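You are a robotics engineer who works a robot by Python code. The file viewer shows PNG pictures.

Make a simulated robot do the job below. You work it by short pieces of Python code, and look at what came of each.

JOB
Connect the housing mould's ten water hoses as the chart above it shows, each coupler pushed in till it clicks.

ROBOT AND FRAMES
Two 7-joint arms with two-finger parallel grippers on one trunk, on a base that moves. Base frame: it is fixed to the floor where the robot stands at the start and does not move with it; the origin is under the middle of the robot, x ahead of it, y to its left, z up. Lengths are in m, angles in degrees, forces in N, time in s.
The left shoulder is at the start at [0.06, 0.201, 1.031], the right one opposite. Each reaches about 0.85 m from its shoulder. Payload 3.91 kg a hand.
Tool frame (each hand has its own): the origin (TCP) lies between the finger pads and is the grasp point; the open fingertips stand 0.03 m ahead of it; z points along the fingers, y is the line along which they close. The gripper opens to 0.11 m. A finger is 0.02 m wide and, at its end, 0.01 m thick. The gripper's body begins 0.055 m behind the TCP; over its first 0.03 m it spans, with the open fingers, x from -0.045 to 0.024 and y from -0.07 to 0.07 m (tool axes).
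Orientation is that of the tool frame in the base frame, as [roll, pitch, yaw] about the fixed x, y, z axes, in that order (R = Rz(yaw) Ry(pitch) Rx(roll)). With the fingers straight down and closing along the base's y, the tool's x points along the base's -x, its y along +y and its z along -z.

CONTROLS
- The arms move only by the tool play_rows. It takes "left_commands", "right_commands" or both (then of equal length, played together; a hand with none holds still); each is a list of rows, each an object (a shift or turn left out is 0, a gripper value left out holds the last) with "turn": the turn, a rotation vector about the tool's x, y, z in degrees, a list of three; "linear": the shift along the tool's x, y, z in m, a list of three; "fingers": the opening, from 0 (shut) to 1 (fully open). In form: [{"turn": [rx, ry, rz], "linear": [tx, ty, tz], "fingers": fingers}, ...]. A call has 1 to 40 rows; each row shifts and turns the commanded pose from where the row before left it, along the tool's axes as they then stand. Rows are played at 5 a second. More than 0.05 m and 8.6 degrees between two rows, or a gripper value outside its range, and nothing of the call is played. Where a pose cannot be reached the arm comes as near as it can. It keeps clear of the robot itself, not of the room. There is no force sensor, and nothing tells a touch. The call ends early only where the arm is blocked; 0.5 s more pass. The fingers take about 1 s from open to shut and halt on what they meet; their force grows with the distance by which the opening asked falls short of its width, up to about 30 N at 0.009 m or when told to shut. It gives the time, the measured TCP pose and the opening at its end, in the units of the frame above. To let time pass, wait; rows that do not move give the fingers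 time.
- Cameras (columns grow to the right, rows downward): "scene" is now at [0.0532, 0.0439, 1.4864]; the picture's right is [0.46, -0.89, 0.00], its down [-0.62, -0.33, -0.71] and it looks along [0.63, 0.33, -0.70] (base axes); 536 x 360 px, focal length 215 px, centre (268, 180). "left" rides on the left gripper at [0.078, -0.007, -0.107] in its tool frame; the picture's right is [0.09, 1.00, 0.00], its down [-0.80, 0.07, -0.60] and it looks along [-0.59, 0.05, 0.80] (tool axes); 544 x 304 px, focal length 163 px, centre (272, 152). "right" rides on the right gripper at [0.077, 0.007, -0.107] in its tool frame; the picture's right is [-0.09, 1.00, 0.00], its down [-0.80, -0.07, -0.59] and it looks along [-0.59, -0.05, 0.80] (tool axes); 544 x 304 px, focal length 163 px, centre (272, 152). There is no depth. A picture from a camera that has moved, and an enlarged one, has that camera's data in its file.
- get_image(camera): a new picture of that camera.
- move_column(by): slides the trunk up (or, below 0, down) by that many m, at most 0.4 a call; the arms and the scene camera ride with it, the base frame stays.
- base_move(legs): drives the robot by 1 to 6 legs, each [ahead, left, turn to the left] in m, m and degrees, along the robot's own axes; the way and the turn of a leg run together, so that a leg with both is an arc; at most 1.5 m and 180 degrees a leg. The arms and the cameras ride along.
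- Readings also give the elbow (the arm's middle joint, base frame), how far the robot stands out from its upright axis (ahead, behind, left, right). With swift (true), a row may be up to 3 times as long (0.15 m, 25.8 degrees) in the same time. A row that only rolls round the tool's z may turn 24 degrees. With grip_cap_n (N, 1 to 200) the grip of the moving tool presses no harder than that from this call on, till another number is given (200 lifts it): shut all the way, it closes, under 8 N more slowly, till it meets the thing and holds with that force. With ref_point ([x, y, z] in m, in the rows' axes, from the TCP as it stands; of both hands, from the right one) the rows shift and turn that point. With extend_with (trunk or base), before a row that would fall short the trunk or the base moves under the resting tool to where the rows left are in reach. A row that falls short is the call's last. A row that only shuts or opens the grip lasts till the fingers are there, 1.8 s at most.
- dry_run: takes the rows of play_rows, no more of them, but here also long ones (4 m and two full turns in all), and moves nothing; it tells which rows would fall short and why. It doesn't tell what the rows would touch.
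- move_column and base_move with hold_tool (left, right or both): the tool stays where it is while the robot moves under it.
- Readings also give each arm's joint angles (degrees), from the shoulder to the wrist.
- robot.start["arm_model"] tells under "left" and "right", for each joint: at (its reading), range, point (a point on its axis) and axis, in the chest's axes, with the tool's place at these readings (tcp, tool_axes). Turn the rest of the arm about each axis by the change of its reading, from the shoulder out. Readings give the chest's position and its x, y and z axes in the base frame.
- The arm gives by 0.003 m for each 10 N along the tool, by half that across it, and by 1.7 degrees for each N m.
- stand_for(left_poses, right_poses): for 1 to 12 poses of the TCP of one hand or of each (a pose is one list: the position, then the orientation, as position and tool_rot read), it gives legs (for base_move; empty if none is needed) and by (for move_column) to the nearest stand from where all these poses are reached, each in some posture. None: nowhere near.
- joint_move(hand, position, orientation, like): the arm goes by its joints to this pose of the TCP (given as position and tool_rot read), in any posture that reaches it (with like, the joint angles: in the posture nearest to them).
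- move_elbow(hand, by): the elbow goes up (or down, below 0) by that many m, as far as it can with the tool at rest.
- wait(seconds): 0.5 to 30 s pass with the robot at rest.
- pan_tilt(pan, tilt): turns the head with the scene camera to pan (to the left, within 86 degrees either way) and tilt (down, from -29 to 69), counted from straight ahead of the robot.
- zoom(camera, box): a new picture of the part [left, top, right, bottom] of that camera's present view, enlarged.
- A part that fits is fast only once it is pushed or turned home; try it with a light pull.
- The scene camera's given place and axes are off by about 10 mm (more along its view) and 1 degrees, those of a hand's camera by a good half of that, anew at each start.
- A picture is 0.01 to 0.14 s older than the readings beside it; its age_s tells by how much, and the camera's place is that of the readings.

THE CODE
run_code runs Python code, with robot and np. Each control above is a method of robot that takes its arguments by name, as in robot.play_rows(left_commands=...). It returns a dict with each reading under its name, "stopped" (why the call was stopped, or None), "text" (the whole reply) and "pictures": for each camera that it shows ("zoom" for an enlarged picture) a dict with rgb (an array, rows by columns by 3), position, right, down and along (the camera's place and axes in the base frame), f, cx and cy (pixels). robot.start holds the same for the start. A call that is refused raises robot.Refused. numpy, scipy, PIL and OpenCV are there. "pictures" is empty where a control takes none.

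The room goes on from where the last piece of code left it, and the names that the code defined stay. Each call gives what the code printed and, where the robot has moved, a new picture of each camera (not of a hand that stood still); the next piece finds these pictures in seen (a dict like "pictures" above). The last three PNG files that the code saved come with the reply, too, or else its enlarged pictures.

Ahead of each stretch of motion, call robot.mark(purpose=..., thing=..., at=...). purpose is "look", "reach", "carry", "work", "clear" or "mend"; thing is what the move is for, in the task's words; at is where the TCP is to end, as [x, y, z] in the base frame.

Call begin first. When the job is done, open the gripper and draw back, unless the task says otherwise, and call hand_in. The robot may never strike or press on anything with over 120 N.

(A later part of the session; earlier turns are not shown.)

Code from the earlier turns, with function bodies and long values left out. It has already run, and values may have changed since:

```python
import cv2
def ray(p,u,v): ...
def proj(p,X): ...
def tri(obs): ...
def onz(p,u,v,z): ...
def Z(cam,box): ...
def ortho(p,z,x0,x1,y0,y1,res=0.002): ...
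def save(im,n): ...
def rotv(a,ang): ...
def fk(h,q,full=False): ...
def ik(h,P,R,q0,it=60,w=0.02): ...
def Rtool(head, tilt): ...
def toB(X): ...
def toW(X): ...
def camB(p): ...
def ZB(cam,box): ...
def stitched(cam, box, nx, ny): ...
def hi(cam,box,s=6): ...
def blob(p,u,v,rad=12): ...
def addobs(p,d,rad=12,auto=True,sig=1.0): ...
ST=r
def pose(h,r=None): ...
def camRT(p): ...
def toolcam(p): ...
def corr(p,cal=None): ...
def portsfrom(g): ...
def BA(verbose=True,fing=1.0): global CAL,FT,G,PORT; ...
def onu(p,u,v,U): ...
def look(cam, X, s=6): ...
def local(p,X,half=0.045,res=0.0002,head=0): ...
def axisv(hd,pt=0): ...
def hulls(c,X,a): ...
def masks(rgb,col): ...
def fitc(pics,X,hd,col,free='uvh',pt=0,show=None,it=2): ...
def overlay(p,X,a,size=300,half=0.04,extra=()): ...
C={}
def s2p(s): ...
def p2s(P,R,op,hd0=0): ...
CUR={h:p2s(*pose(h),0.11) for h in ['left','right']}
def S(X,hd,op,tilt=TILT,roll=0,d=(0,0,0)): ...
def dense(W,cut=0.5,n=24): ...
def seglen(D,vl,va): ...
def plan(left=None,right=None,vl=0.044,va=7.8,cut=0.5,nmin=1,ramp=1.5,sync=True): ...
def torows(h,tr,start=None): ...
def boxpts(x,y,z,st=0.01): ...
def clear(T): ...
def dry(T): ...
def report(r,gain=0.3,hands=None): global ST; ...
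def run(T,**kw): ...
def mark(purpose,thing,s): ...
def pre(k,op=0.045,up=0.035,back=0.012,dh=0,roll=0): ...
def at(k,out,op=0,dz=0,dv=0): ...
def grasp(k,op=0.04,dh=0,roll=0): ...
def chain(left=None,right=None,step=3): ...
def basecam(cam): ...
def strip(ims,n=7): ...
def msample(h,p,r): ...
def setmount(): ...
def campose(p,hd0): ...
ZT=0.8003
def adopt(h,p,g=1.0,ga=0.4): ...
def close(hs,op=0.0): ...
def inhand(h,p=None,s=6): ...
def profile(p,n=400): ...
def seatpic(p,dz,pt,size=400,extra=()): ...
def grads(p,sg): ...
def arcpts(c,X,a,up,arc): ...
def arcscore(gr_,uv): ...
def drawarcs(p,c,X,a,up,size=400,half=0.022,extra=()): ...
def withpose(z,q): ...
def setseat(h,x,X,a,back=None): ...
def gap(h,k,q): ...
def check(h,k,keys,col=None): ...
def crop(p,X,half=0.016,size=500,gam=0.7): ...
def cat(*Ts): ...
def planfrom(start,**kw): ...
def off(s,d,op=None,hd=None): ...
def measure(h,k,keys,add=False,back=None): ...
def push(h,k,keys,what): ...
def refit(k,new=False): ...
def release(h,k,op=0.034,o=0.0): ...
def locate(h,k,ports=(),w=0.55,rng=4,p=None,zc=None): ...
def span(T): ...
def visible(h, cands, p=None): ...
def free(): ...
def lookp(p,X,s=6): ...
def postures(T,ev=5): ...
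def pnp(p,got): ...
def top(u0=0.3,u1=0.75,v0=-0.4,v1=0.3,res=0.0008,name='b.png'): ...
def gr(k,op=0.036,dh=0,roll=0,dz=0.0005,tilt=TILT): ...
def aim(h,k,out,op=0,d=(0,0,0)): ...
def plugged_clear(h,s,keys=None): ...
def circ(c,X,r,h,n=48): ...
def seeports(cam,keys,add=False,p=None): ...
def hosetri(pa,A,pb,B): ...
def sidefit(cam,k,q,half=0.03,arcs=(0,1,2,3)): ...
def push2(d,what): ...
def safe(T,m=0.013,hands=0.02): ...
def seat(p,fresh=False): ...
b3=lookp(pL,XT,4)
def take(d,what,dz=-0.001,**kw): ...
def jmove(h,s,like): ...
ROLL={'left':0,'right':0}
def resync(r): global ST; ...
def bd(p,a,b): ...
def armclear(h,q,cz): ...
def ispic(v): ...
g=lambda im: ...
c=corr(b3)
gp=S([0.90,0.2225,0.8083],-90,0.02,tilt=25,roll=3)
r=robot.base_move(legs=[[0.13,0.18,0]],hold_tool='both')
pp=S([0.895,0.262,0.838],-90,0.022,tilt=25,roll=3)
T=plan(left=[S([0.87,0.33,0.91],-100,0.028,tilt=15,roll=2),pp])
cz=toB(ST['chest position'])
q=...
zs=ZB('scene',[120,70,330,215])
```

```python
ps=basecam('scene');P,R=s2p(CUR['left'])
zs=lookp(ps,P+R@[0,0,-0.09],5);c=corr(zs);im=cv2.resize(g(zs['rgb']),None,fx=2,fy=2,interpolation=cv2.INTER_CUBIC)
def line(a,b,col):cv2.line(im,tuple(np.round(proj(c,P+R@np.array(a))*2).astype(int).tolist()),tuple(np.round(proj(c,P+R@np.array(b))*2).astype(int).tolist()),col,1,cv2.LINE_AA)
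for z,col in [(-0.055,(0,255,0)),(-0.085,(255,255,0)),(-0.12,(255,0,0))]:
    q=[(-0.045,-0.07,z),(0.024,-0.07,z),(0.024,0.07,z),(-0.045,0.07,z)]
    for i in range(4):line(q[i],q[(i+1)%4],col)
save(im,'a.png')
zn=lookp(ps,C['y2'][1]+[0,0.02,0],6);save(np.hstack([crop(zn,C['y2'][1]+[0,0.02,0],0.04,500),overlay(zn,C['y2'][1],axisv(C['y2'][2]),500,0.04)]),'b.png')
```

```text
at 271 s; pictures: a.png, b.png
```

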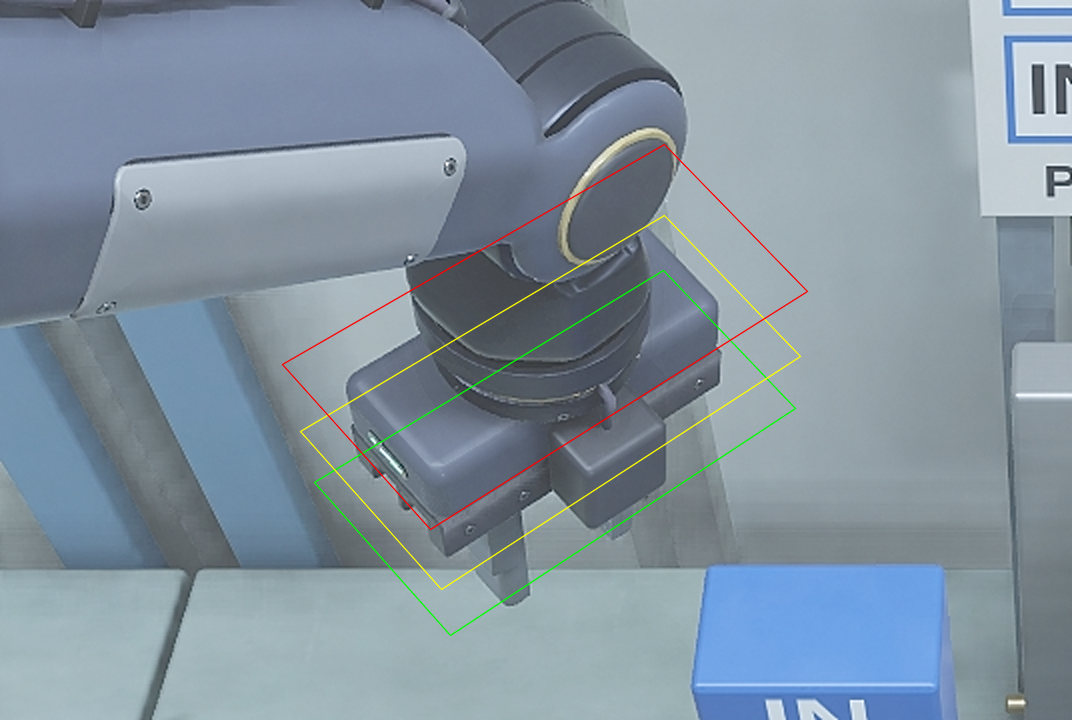

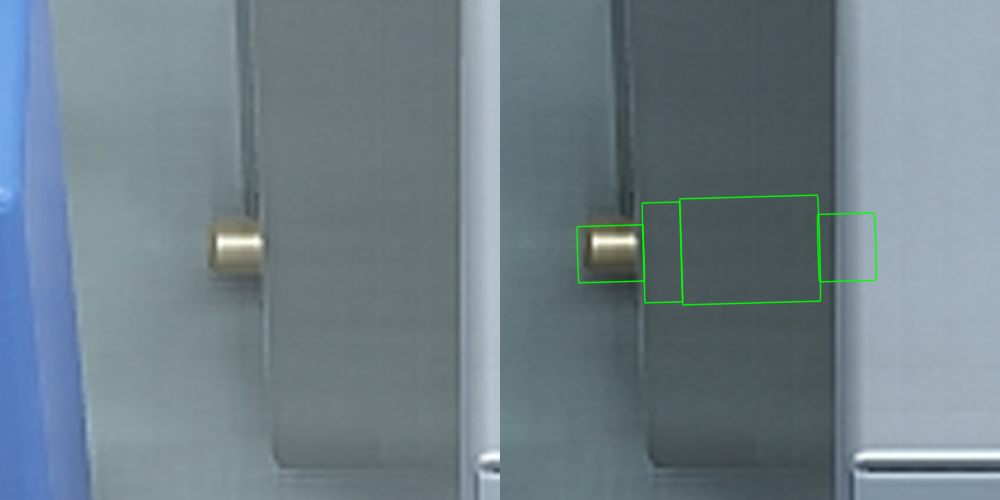

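```python
mark('reach','yellow hose 2-3 (behind the mould)',pp)
safe(T,0.02);r=run(T)
pl_=basecam('left');zn=lookp(pl_,C['y2'][1]+[0,0.03,0.003],4)
save(cv2.resize(g(zn['rgb']),None,fx=2,fy=2,interpolation=cv2.INTER_CUBIC),'a.png')
save(overlay(zn,C['y2'][1],axisv(C['y2'][2]),600,0.04),'b.png')
```

```text
rows 10 clear {'l-IN': (0.027, 0), 'l-wall': (0.025, 9), 'l-post': (0.043, 9)}
every row is in reach
left at [0.895 0.262 0.838] [-90.  25.   3.] err mm [-0.1  2.2 -2.6] deg [0.2 0.1 0.2] open 0.0219 q [10.8, 71.9, 20.0, 61.6, -18.9, 46.7, -83.2]
t 274.3 chest [0.2727 0.1792 1.136 ] stopped None
at 274 s; pictures: scene, left, a.png, b.png
```

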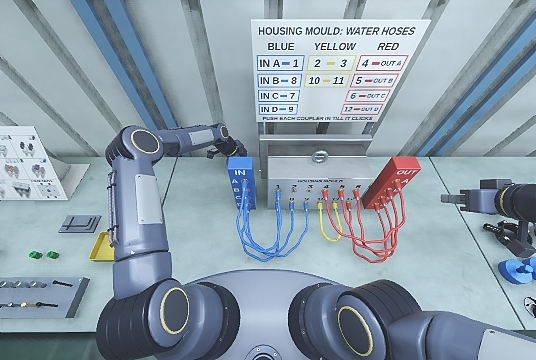

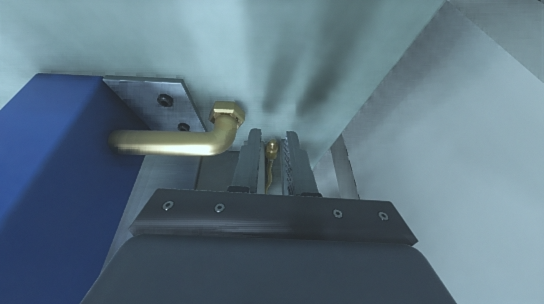

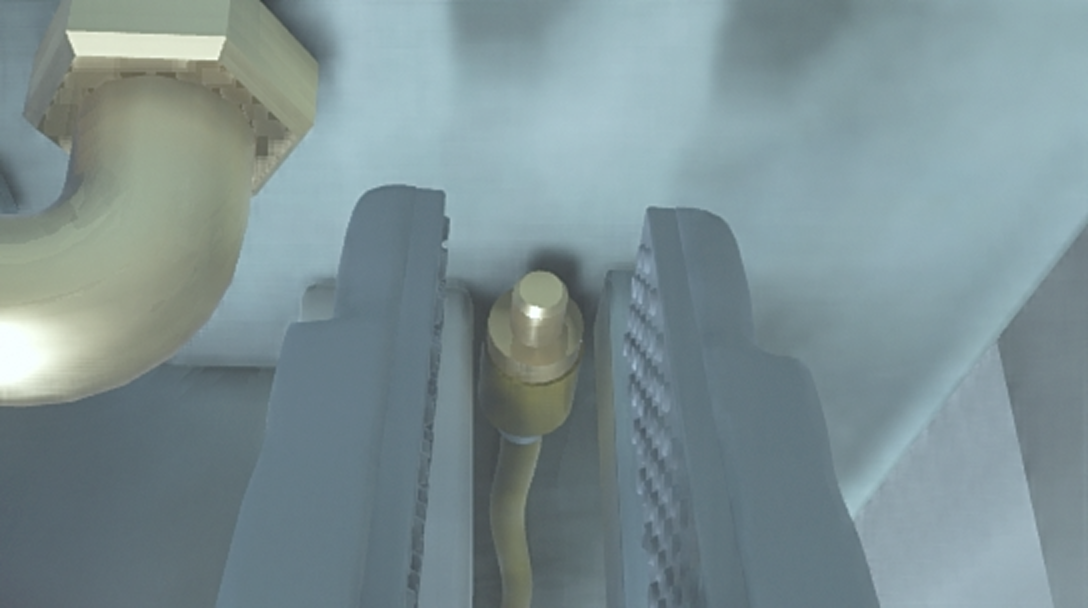

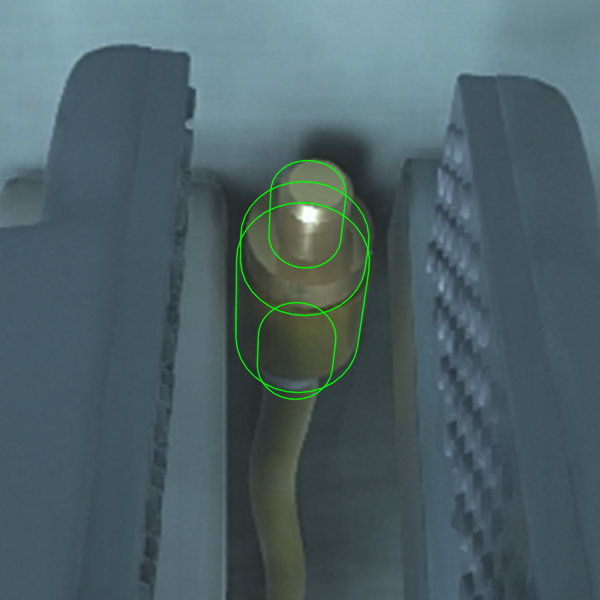

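```python
adopt('left',pl_)
z6=lookp(pl_,C['y2'][1]+[0,0.025,0.0],6);im=cv2.resize(g(z6['rgb']),None,fx=2,fy=2,interpolation=cv2.INTER_CUBIC);save(im,'a.png')
c=corr(zn)
print('tip',onz(c,540/2,293/2,0.8088),'collar',onz(c,535/2,325/2,0.8088),'post',onz(c,610/2,271/2,ZT),'plate',onz(c,470/2,288/2,ZT))
print('dist by collar size',c['f']*0.017/((583-488)/2),(onz(c,535/2,325/2,0.8088)-c['position'])@c['along'])
print(CUR['left'])
```

```text
left adopt [ 0.   1.6 -3.8] [-0.05  0.17  0.15]
tip [0.8996 0.2175 0.8088] collar [0.8997 0.2074 0.8088] post [0.912  0.2112 0.8003] plate [0.889  0.2047 0.8003]
dist by collar size 0.2335621052631579 0.21529877055444638
[  0.895    0.2636   0.8342 -90.0202  25.0685   3.0606   0.022 ]
at 274 s; pictures: a.png
```

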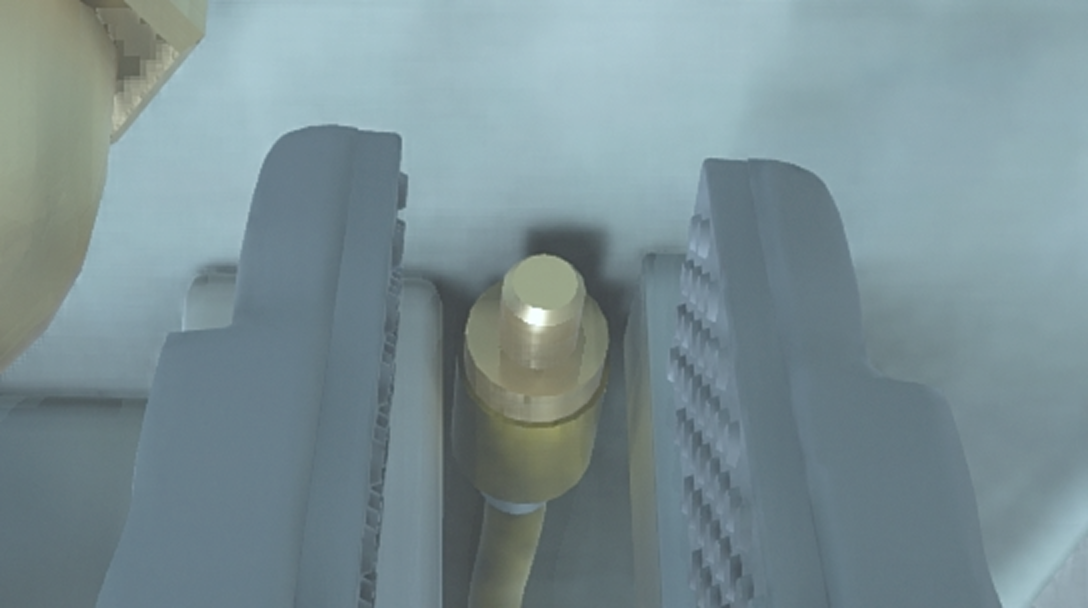

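```python
gp=S([0.8996,0.2230,0.8080],-90,0.018,tilt=25,roll=3)
mark('reach','yellow hose 2-3 (behind the mould)',gp)
T=plan(left=[S([0.899,0.238,0.812],-90,0.019,tilt=25,roll=3),gp],vl=0.015,nmin=4)
dry(T);r=run(T)
pl_=basecam('left');z6=lookp(pl_,np.array([0.8996,0.2175,0.8088]),6)
save(cv2.resize(g(z6['rgb']),None,fx=2,fy=2,interpolation=cv2.INTER_CUBIC),'a.png')
```

```text
rows 5 clear {'l-mould': (0.04, 4), 'l-IN': (0.049, 0), 'l-wall': (0.021, 4), 'l-plate': (0.011, 4), 'l-post': (0.004, 4), 'l-pipe': (0.019, 4)}
every row is in reach
left at [0.8996 0.223  0.808 ] [-90.  25.   3.] err mm [0.7 1.1 2.5] deg [ 0.1  0.  -0.1] open 0.018 q [6.8, 77.7, 19.2, 56.4, -19.2, 45.6, -80.8]
t 275.7 chest [0.2725 0.1793 1.136 ] stopped None
at 276 s; pictures: scene, left, a.png
```

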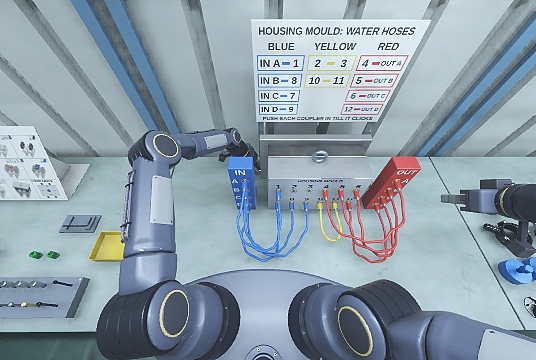

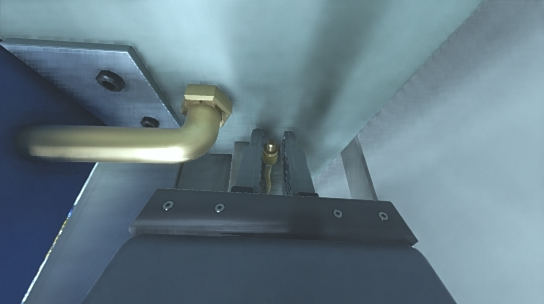

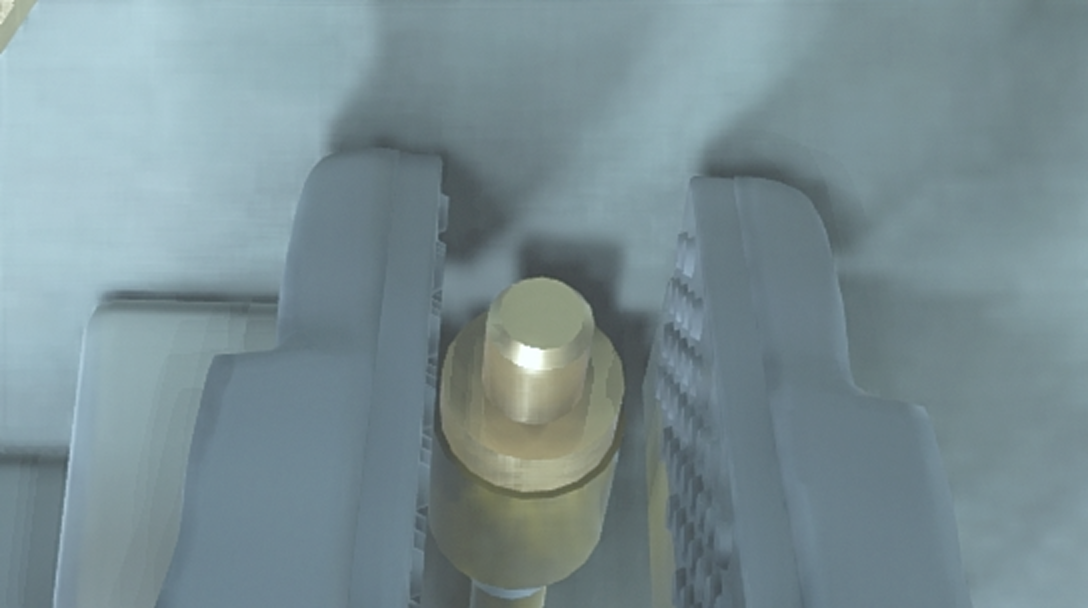

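```python
ct=corr(toolcam(z6));P,R=s2p(CUR['left'])
for nm,(u,v),ds in [('tip',(541,313),(0.160,0.162,0.1645)),('collar',(533,388),(0.169,0.171,0.174))]:
    o,d=ray(ct,u/2,v/2)
    for dep in ds:
        X=o+d*dep/(d@ct['along']);print(nm,dep,'tool',(X*1000).round(1),'bench(cmd)',(P+R@X).round(4))
# finger tip corners as the model has them
im=cv2.resize(g(z6['rgb']),None,fx=2,fy=2,interpolation=cv2.INTER_CUBIC)
for y in (-0.009,0.009):
    q=[(0.01,y,0.0),(0.01,y,0.03),(-0.01,y,0.03),(-0.01,y,0.0)]
    cv2.polylines(im,[np.round(proj(ct,np.array(q))*2).astype(np.int32)],False,(0,255,0),1,cv2.LINE_AA)
save(im,'a.png')
```

```text
tip 0.16 tool [-4.7 -0.7 28.3] bench(cmd) [0.899  0.2161 0.8071]
tip 0.162 tool [-5.8 -0.6 29.9] bench(cmd) [0.8991 0.2144 0.8061]
tip 0.1645 tool [-7.2 -0.5 32. ] bench(cmd) [0.8993 0.2122 0.8048]
collar 0.169 tool [-14.9  -0.5  31.9] bench(cmd) [0.8991 0.2053 0.8081]
collar 0.171 tool [-16.   -0.4  33.6] bench(cmd) [0.8993 0.2036 0.8071]
collar 0.174 tool [-17.8  -0.2  36. ] bench(cmd) [0.8995 0.201  0.8057]
at 276 s; pictures: a.png
```

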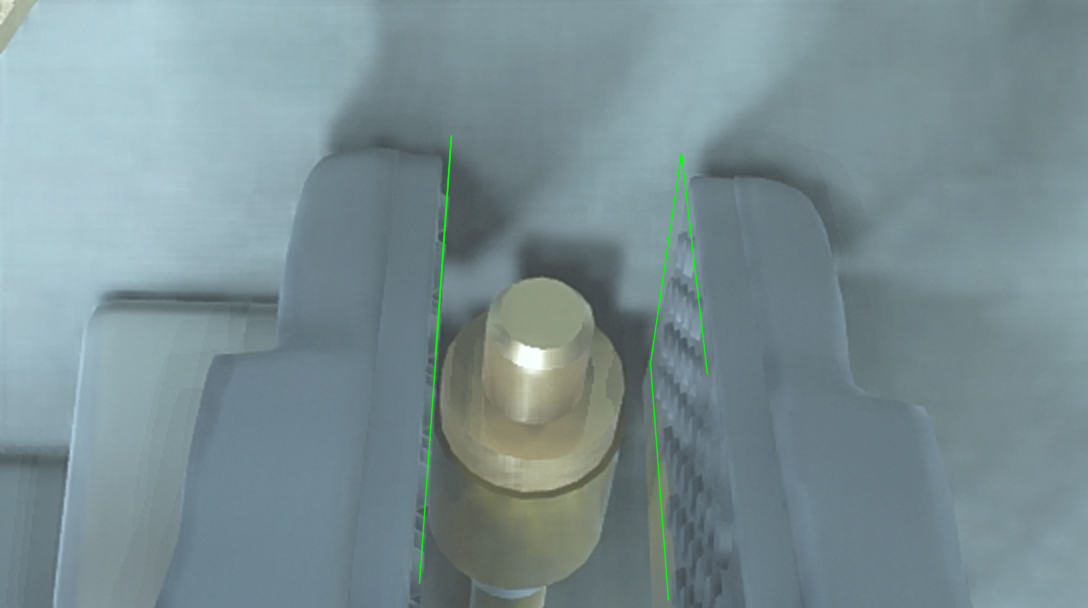

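```python
g2=off(CUR['left'],[-0.0005,-0.0015,-0.002])
r=run({'left':np.array([g2,off(g2,0,op=0.0),off(g2,0,op=0.0)])},grip_cap_n=14)
zA=lookp(basecam('left'),np.array([0.8996,0.2175,0.8088]),6)
ims=[g(zA['rgb'])]
if 0.006<r['left_opening']<0.011:
    g3=off(g2,[0,0.03,0.001],op=0);mark('carry','yellow hose 2-3 (behind the mould)',g3)
    r=run(plan(left=[g3],vl=0.01,nmin=4))
    zB=inhand('left');ims.append(g(zB['rgb']))
save(np.vstack([cv2.resize(i,None,fx=1.6,fy=1.6,interpolation=cv2.INTER_CUBIC) for i in ims]),'a.png')
```

```text
left at [0.8991 0.2215 0.806 ] [-90.  25.   3.] err mm [1.8 0.9 2.4] deg [ 0.3 -0.3  0.3] open 0.0075 q [6.6, 77.7, 18.9, 56.8, -19.4, 44.9, -80.5]
t 277.1 chest [0.2727 0.1793 1.136 ] stopped None
left at [0.8991 0.2515 0.807 ] [-90.  25.   3.] err mm [-0.3  0.3  1.5] deg [ 0.1 -0.1  0.2] open 0.0075 q [9.8, 76.4, 19.5, 57.8, -19.3, 45.8, -83.3]
t 278.3 chest [0.2727 0.1792 1.1359] stopped None
at 278 s; pictures: scene, left, a.png
```

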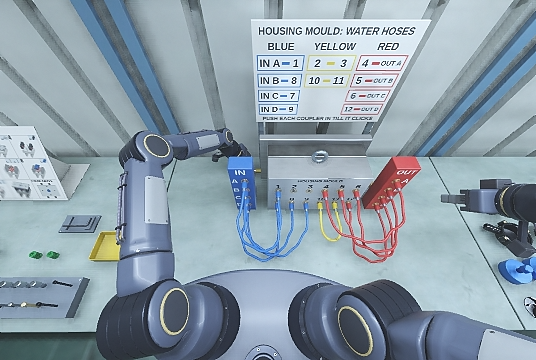

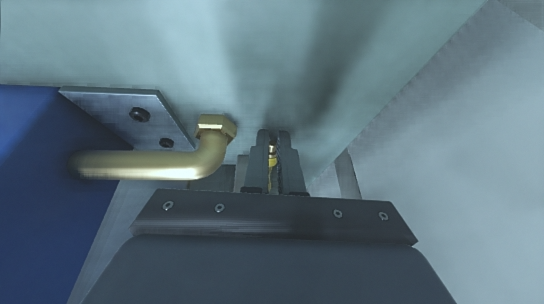

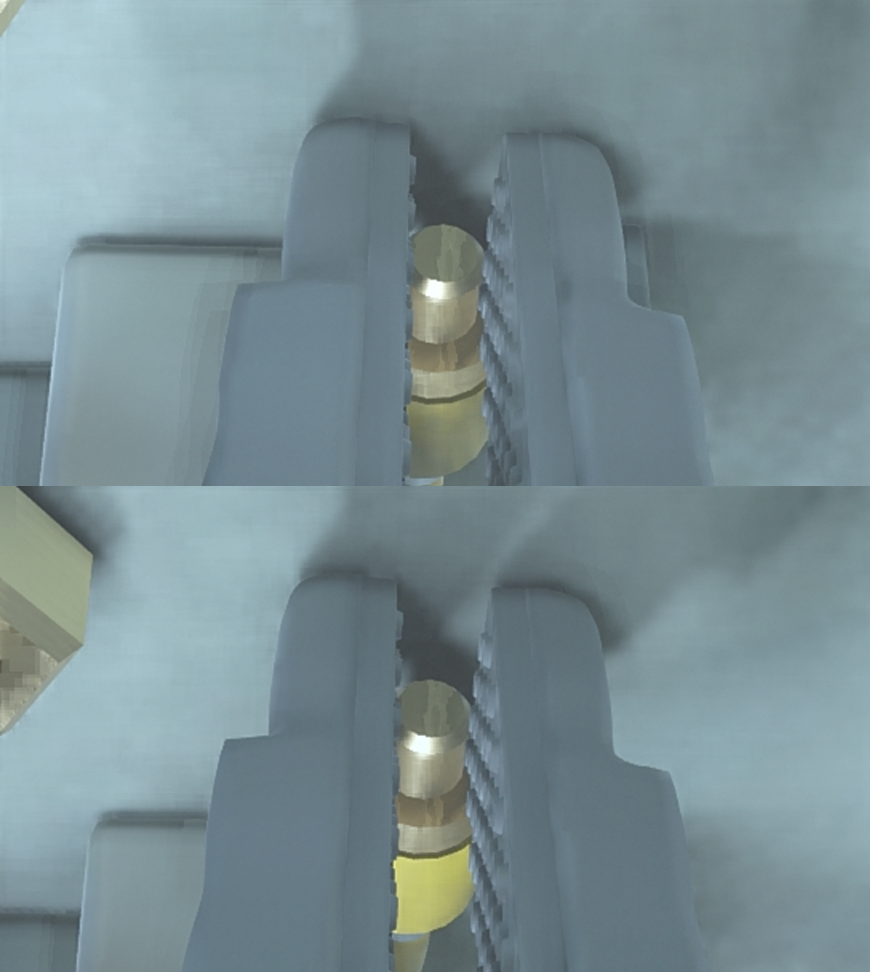

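```python
def longrows(h,ws):return torows(h,ws)
for gap_ in (0.029,):
    Ls=[S([0.80,0.36,1.0],-90,0,tilt=25),S([0.72,0.36,1.15],-90,0,tilt=25),S([0.72,0.36,1.15],-90,0,tilt=25),S([0.72,0.36,1.15],-90,0,tilt=25),S([0.72,0.36,1.15],-90,0,tilt=25)]
    Rs=[S([0.6,-0.1,1.2],30,0.036),S([0.72,0.2,1.2],90,0.036),S([0.72,0.36-0.07,1.17],90,0.036),S([0.72,0.36-gap_,1.15],90,0.036),S([0.72,0.36-gap_,1.15],90,0.016)]
    r_=robot.dry_run(left_commands=torows('left',Ls),right_commands=torows('right',Rs));print(r_['text'])
print([k for k in r_])
```

```text
every row is in reach
['stopped', 'text', 'every row is in reach', 'pictures']
at 278 s; pictures: scene
```

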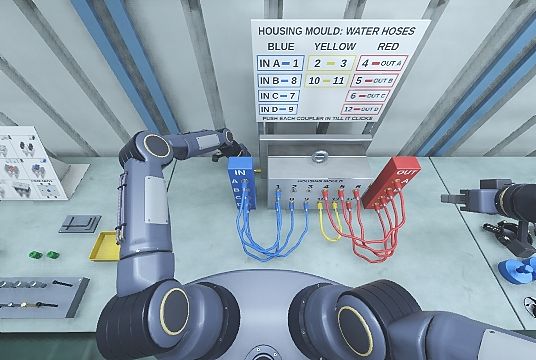

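```python
c=corr(basecam('scene'))
print('card',onz(c,85,175,ZT).round(2),onz(c,60,202,ZT).round(2),'tray',onz(c,128,232,0.83).round(2),onz(c,118,259,0.83).round(2))
s0=CUR['left'].copy();s1=off(s0,[0,-0.0035,-0.0008],op=0.0135)
mark('reach','yellow hose 2-3 (behind the mould)',s1)
r=run({'left':np.array([off(s0,0,op=0.0135),s1,s1,off(s1,0,op=0)])},grip_cap_n=200)
zA=inhand('left');ims=[g(zA['rgb'])]
e1=S([0.868,0.455,0.86],-78,0,tilt=25,roll=0)
T=plan(left=[S([0.897,0.33,0.822],-88,0,tilt=25,roll=2),e1],vl=0.028)
dry(T);postures(T,4)
save(cv2.resize(ims[0],None,fx=2,fy=2,interpolation=cv2.INTER_CUBIC),'a.png')
```

```text
card [0.88 0.99 0.8 ] [0.74 1.03 0.8 ] tray [0.6  0.68 0.83] [0.51 0.68 0.83]
left at [0.8991 0.248  0.8062] [-90.  25.   3.] err mm [0.7 0.5 3.8] deg [ 0.1 -0.3 -0. ] open 0.0079 q [9.3, 76.6, 19.4, 57.4, -19.3, 46.0, -82.9]
t 280.3 chest [0.2725 0.1791 1.136 ] stopped None
rows 10 clear {'l-wall': (0.022, 0), 'l-plate': (0.044, 0), 'l-post': (0.038, 0), 'l-pipe': (0.033, 0)}
every row is in reach
left 3 [  0.89   0.33   0.82 -87.36] [ 18.  71.  20.  60. -18.  49. -88.] elb [0.64 0.51 1.2 ] 0.0
left 7 [  0.87   0.43   0.85 -80.38] [ 27.  63.  21.  65. -16.  52. -89.] elb [0.6  0.56 1.23] 0.0
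left 9 [  0.87   0.46   0.86 -78.  ] [ 30.  61.  21.  65. -15.  53. -90.] elb [0.59 0.57 1.24] 0.1
at 280 s; pictures: scene, left, a.png
```

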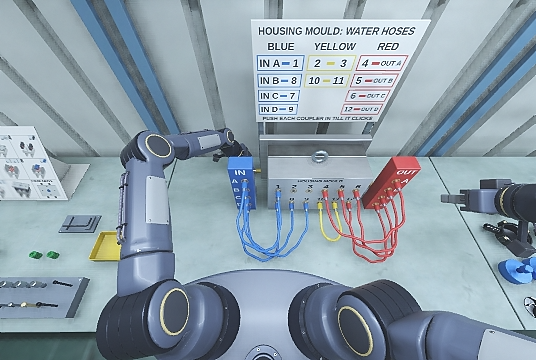

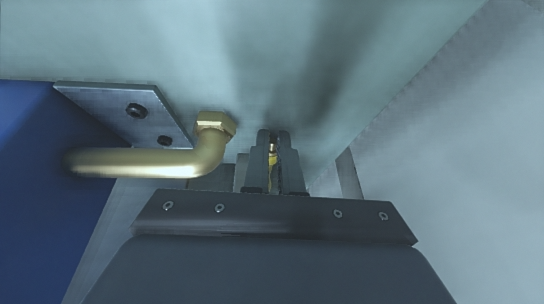

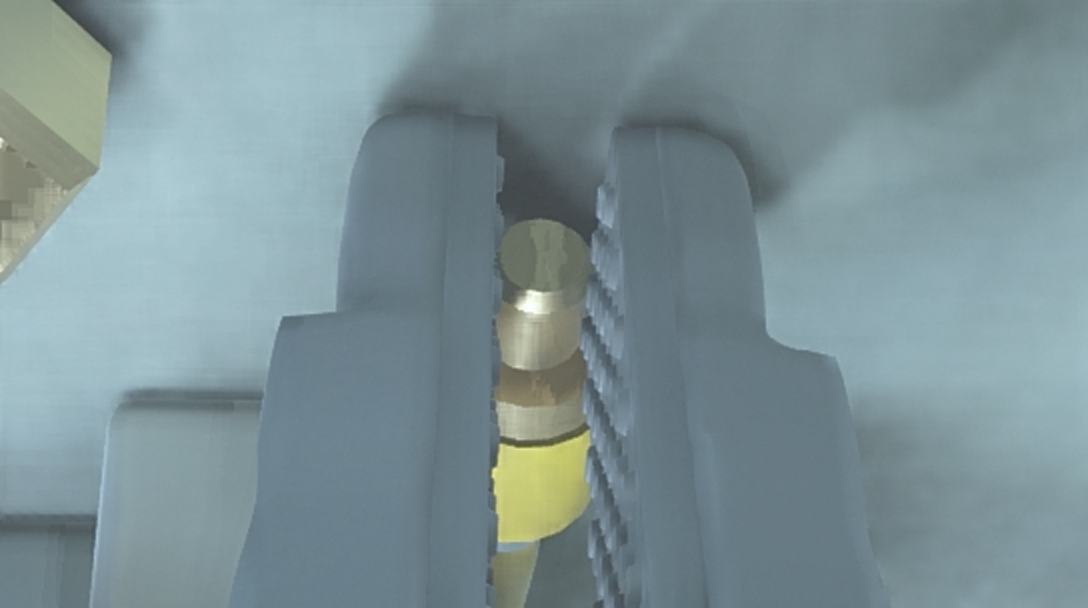

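```python
mark('carry','yellow hose 2-3',e1)
safe(T,0.02);r=run(T)
pl_=basecam('left');z=lookp(pl_,np.array([0.89,0.25,0.82]),3)
save(cv2.resize(g(z['rgb']),None,fx=2,fy=2,interpolation=cv2.INTER_CUBIC)[::-1,::-1].copy(),'a.png')
zs=lookp(basecam('scene'),np.array([0.88,0.32,0.82]),4);save(cv2.resize(g(zs['rgb']),None,fx=2,fy=2,interpolation=cv2.INTER_CUBIC),'b.png')
```

```text
rows 10 clear {'l-wall': (0.022, 0), 'l-plate': (0.044, 0), 'l-post': (0.038, 0), 'l-pipe': (0.033, 0)}
every row is in reach
left at [0.868 0.455 0.86 ] [-78.  25.   0.] err mm [-0.2 -1.4  3.2] deg [ 0.1 -0.1  0.2] open 0.0079 q [29.3, 60.7, 20.5, 65.8, -15.1, 52.6, -89.7]
t 282.7 chest [0.2733 0.1801 1.1363] stopped None
at 283 s; pictures: scene, left, a.png, b.png
```

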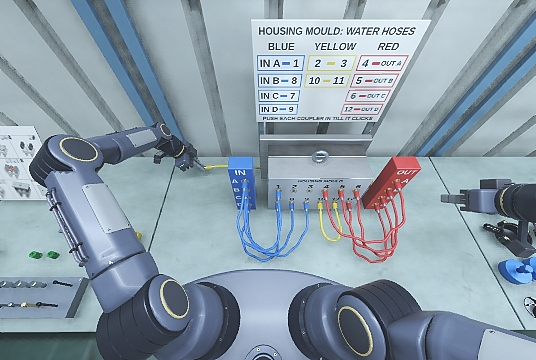

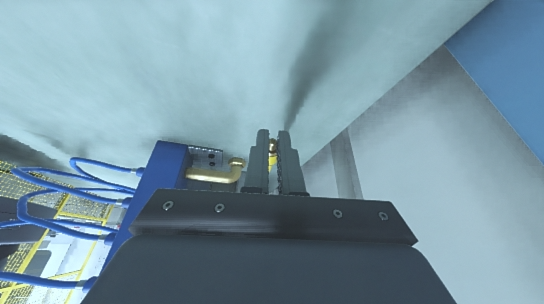

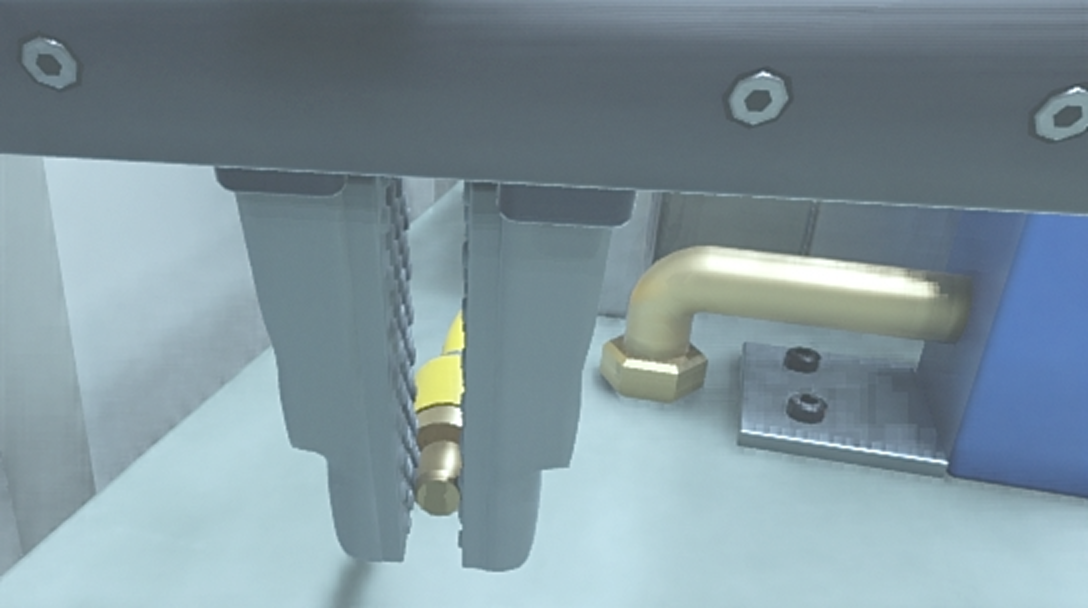

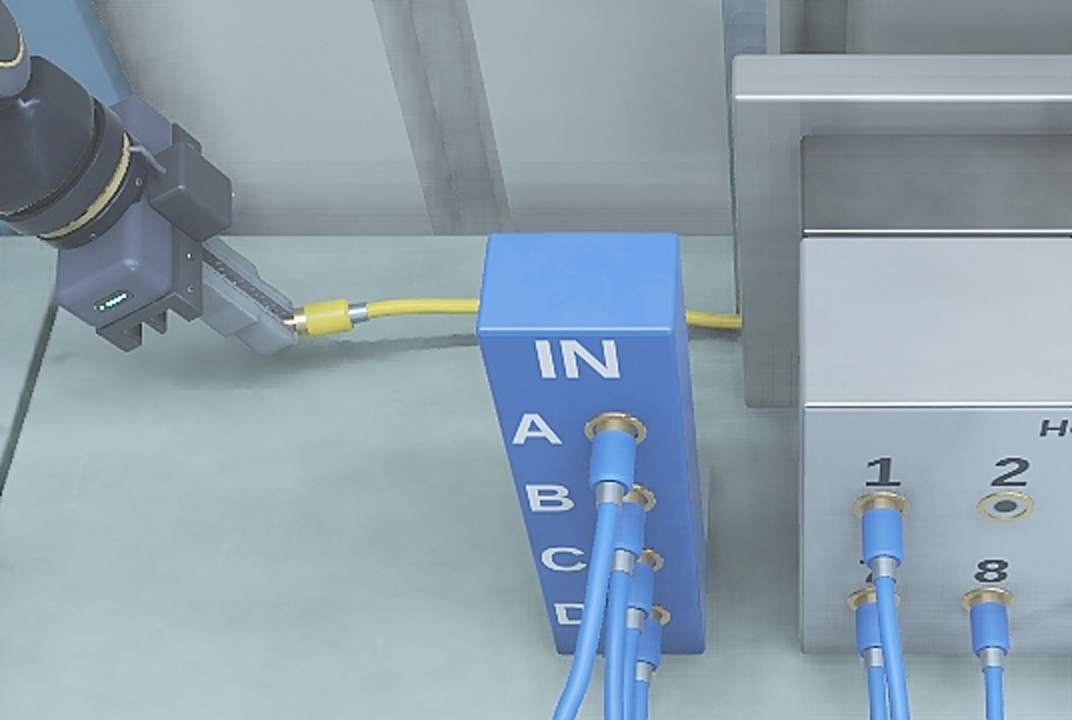

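```python
e2=S([0.805,0.59,0.90],-72,0,tilt=25)
mark('carry','yellow hose 2-3',e2)
T=plan(left=[S([0.845,0.52,0.875],-74,0,tilt=25),e2],vl=0.018)
safe(T,0.02);r=run(T)
zs=lookp(basecam('scene'),np.array([0.86,0.40,0.82]),3);save(cv2.resize(g(zs['rgb']),None,fx=2,fy=2,interpolation=cv2.INTER_CUBIC),'b.png')
pl_=basecam('left');z=lookp(pl_,np.array([0.89,0.27,0.82]),4)
save(cv2.resize(g(z['rgb']),None,fx=2,fy=2,interpolation=cv2.INTER_CUBIC)[::-1,::-1].copy(),'a.png')
```

```text
rows 11 clear {}
every row is in reach
left at [0.805 0.59  0.9  ] [-72.  25.   0.] err mm [1.4 0.1 2.3] deg [-0.1 -0.3 -0.1] open 0.0079 q [44.6, 50.4, 22.1, 68.8, -11.7, 58.9, -98.6]
t 285.2 chest [0.273  0.1806 1.1363] stopped None
at 285 s; pictures: scene, left, b.png, a.png
```

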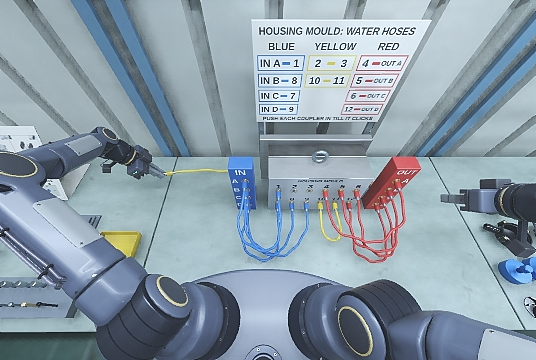

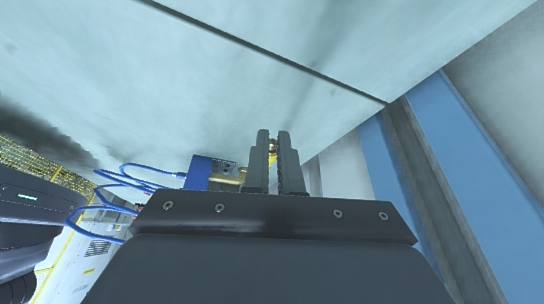

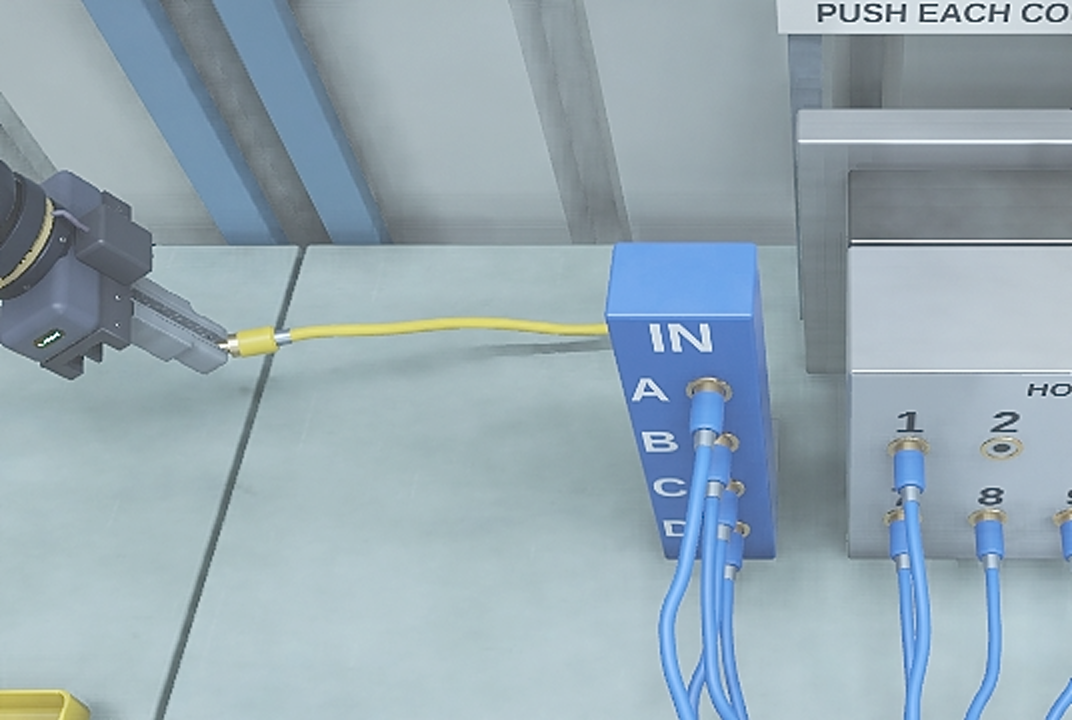

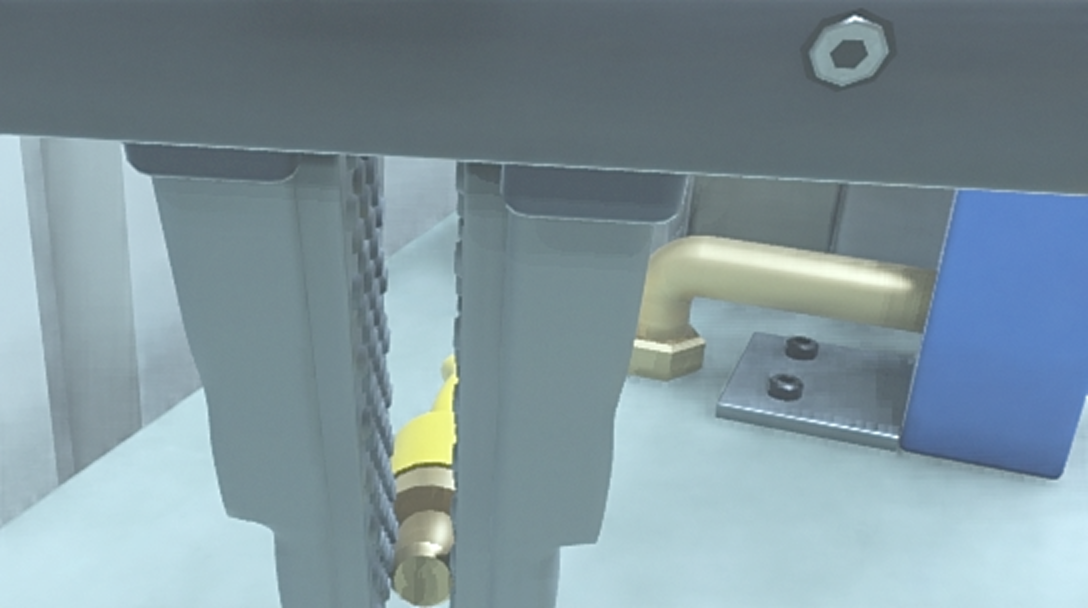

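```python
e3=S([0.70,0.60,1.09],-88,0,tilt=25)
mark('carry','yellow hose 2-3',e3)
T=plan(left=[S([0.765,0.62,0.99],-74,0,tilt=25),e3],vl=0.03)
safe(T,0.02);postures(T,4);r=run(T)
zs=lookp(basecam('scene'),np.array([0.72,0.47,0.95]),2.5);save(cv2.resize(g(zs['rgb']),None,fx=2,fy=2,interpolation=cv2.INTER_CUBIC),'b.png')
```

```text
rows 9 clear {}
every row is in reach
left 3 [  0.77   0.61   0.98 -74.92] [  49.   39.   25.   72.   -9.   68. -103.] elb [0.47 0.62 1.33] 0.0
left 7 [  0.71   0.6    1.08 -86.85] [  53.   26.   29.   77.   -7.   81. -112.] elb [0.42 0.6  1.38] 0.0
left 8 [  0.7    0.6    1.09 -88.  ] [  53.   25.   29.   77.   -7.   83. -113.] elb [0.42 0.59 1.39] 0.1
left at [0.7  0.6  1.09] [-88.  25.   0.] err mm [ 0.4 -0.7  2.9] deg [ 0.1 -0.1  0. ] open 0.0079 q [52.4, 24.3, 28.9, 76.8, -6.9, 83.1, -112.9]
t 287.5 chest [0.271  0.1815 1.1357] stopped None
at 288 s; pictures: scene, left, b.png
```

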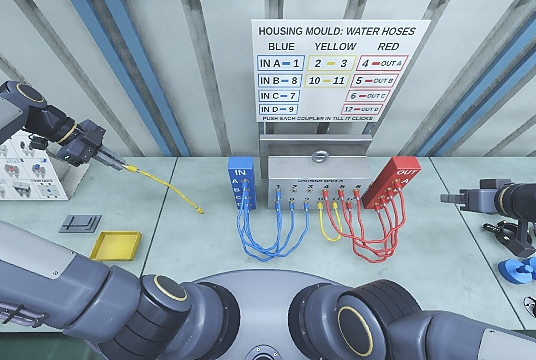

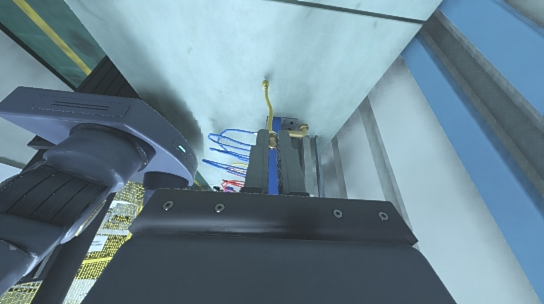

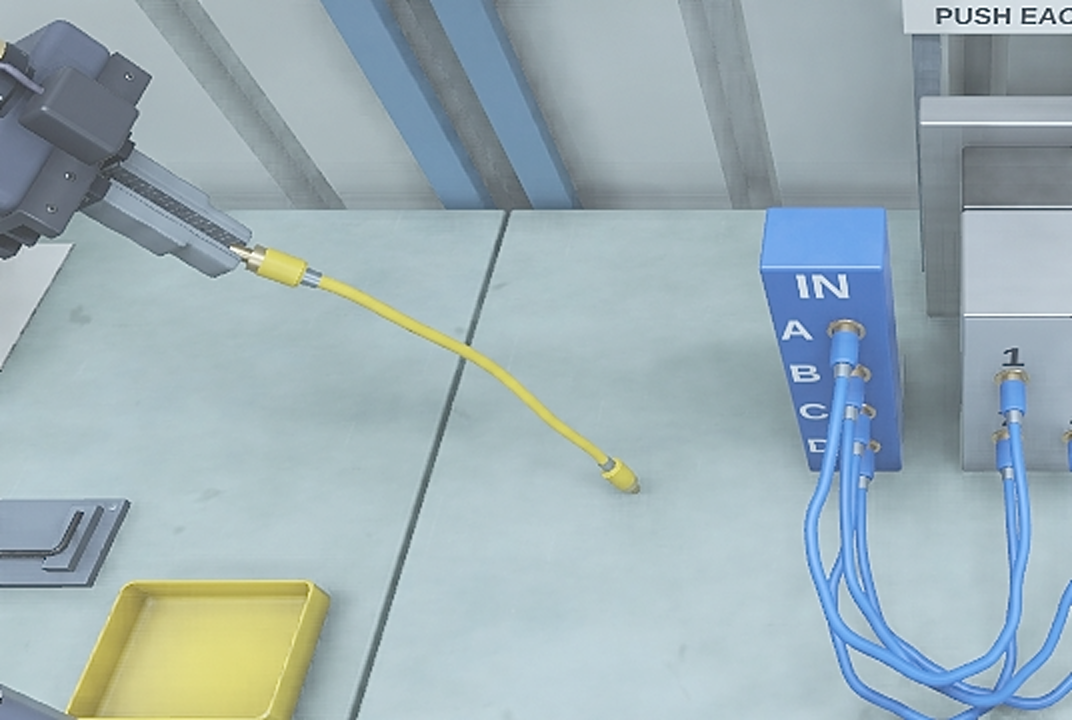

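```python
pl_=basecam('left');ps=basecam('scene')
zA=inhand('left',pl_);zB=ZB('left',[221,62,311,112]);zB['cam']='left'
save(np.vstack([cv2.resize(g(i['rgb']),None,fx=1.6,fy=1.6,interpolation=cv2.INTER_CUBIC) for i in (zA,zB)]),'a.png')
XB,e=tri([(corr(zs),619/2,475/2),(corr(pl_),265,84)]);print('B sleeve',XB,e)
P,R=s2p(CUR['left']);zz=lookp(ps,CUR['left'][:3]+[0,-0.02,0],6)
XA=CUR['left'][:3]+axisv(-88)*0.027-[0,0,0.004]
X,hd,pt=fitc([zz],XA,92,'yellow',free='vzp',pt=10);print(X,hd,pt)
save(np.hstack([crop(zz,X,0.045,500),overlay(zz,X,axisv(hd,pt),500,0.045)]),'b.png')
print(PORT['2'],PORT['3'],ROLL)
```

```text
B sleeve [0.6923 0.4412 0.8232] [0.0025361340669136406, 0.002536134066913589]
[0.7009 0.5729 1.0783] 92.0 41.31167878886765
[0.7105 0.0842 0.9459] [0.7111 0.0303 0.9459] {'left': 0, 'right': 0}
at 288 s; pictures: a.png, b.png
```

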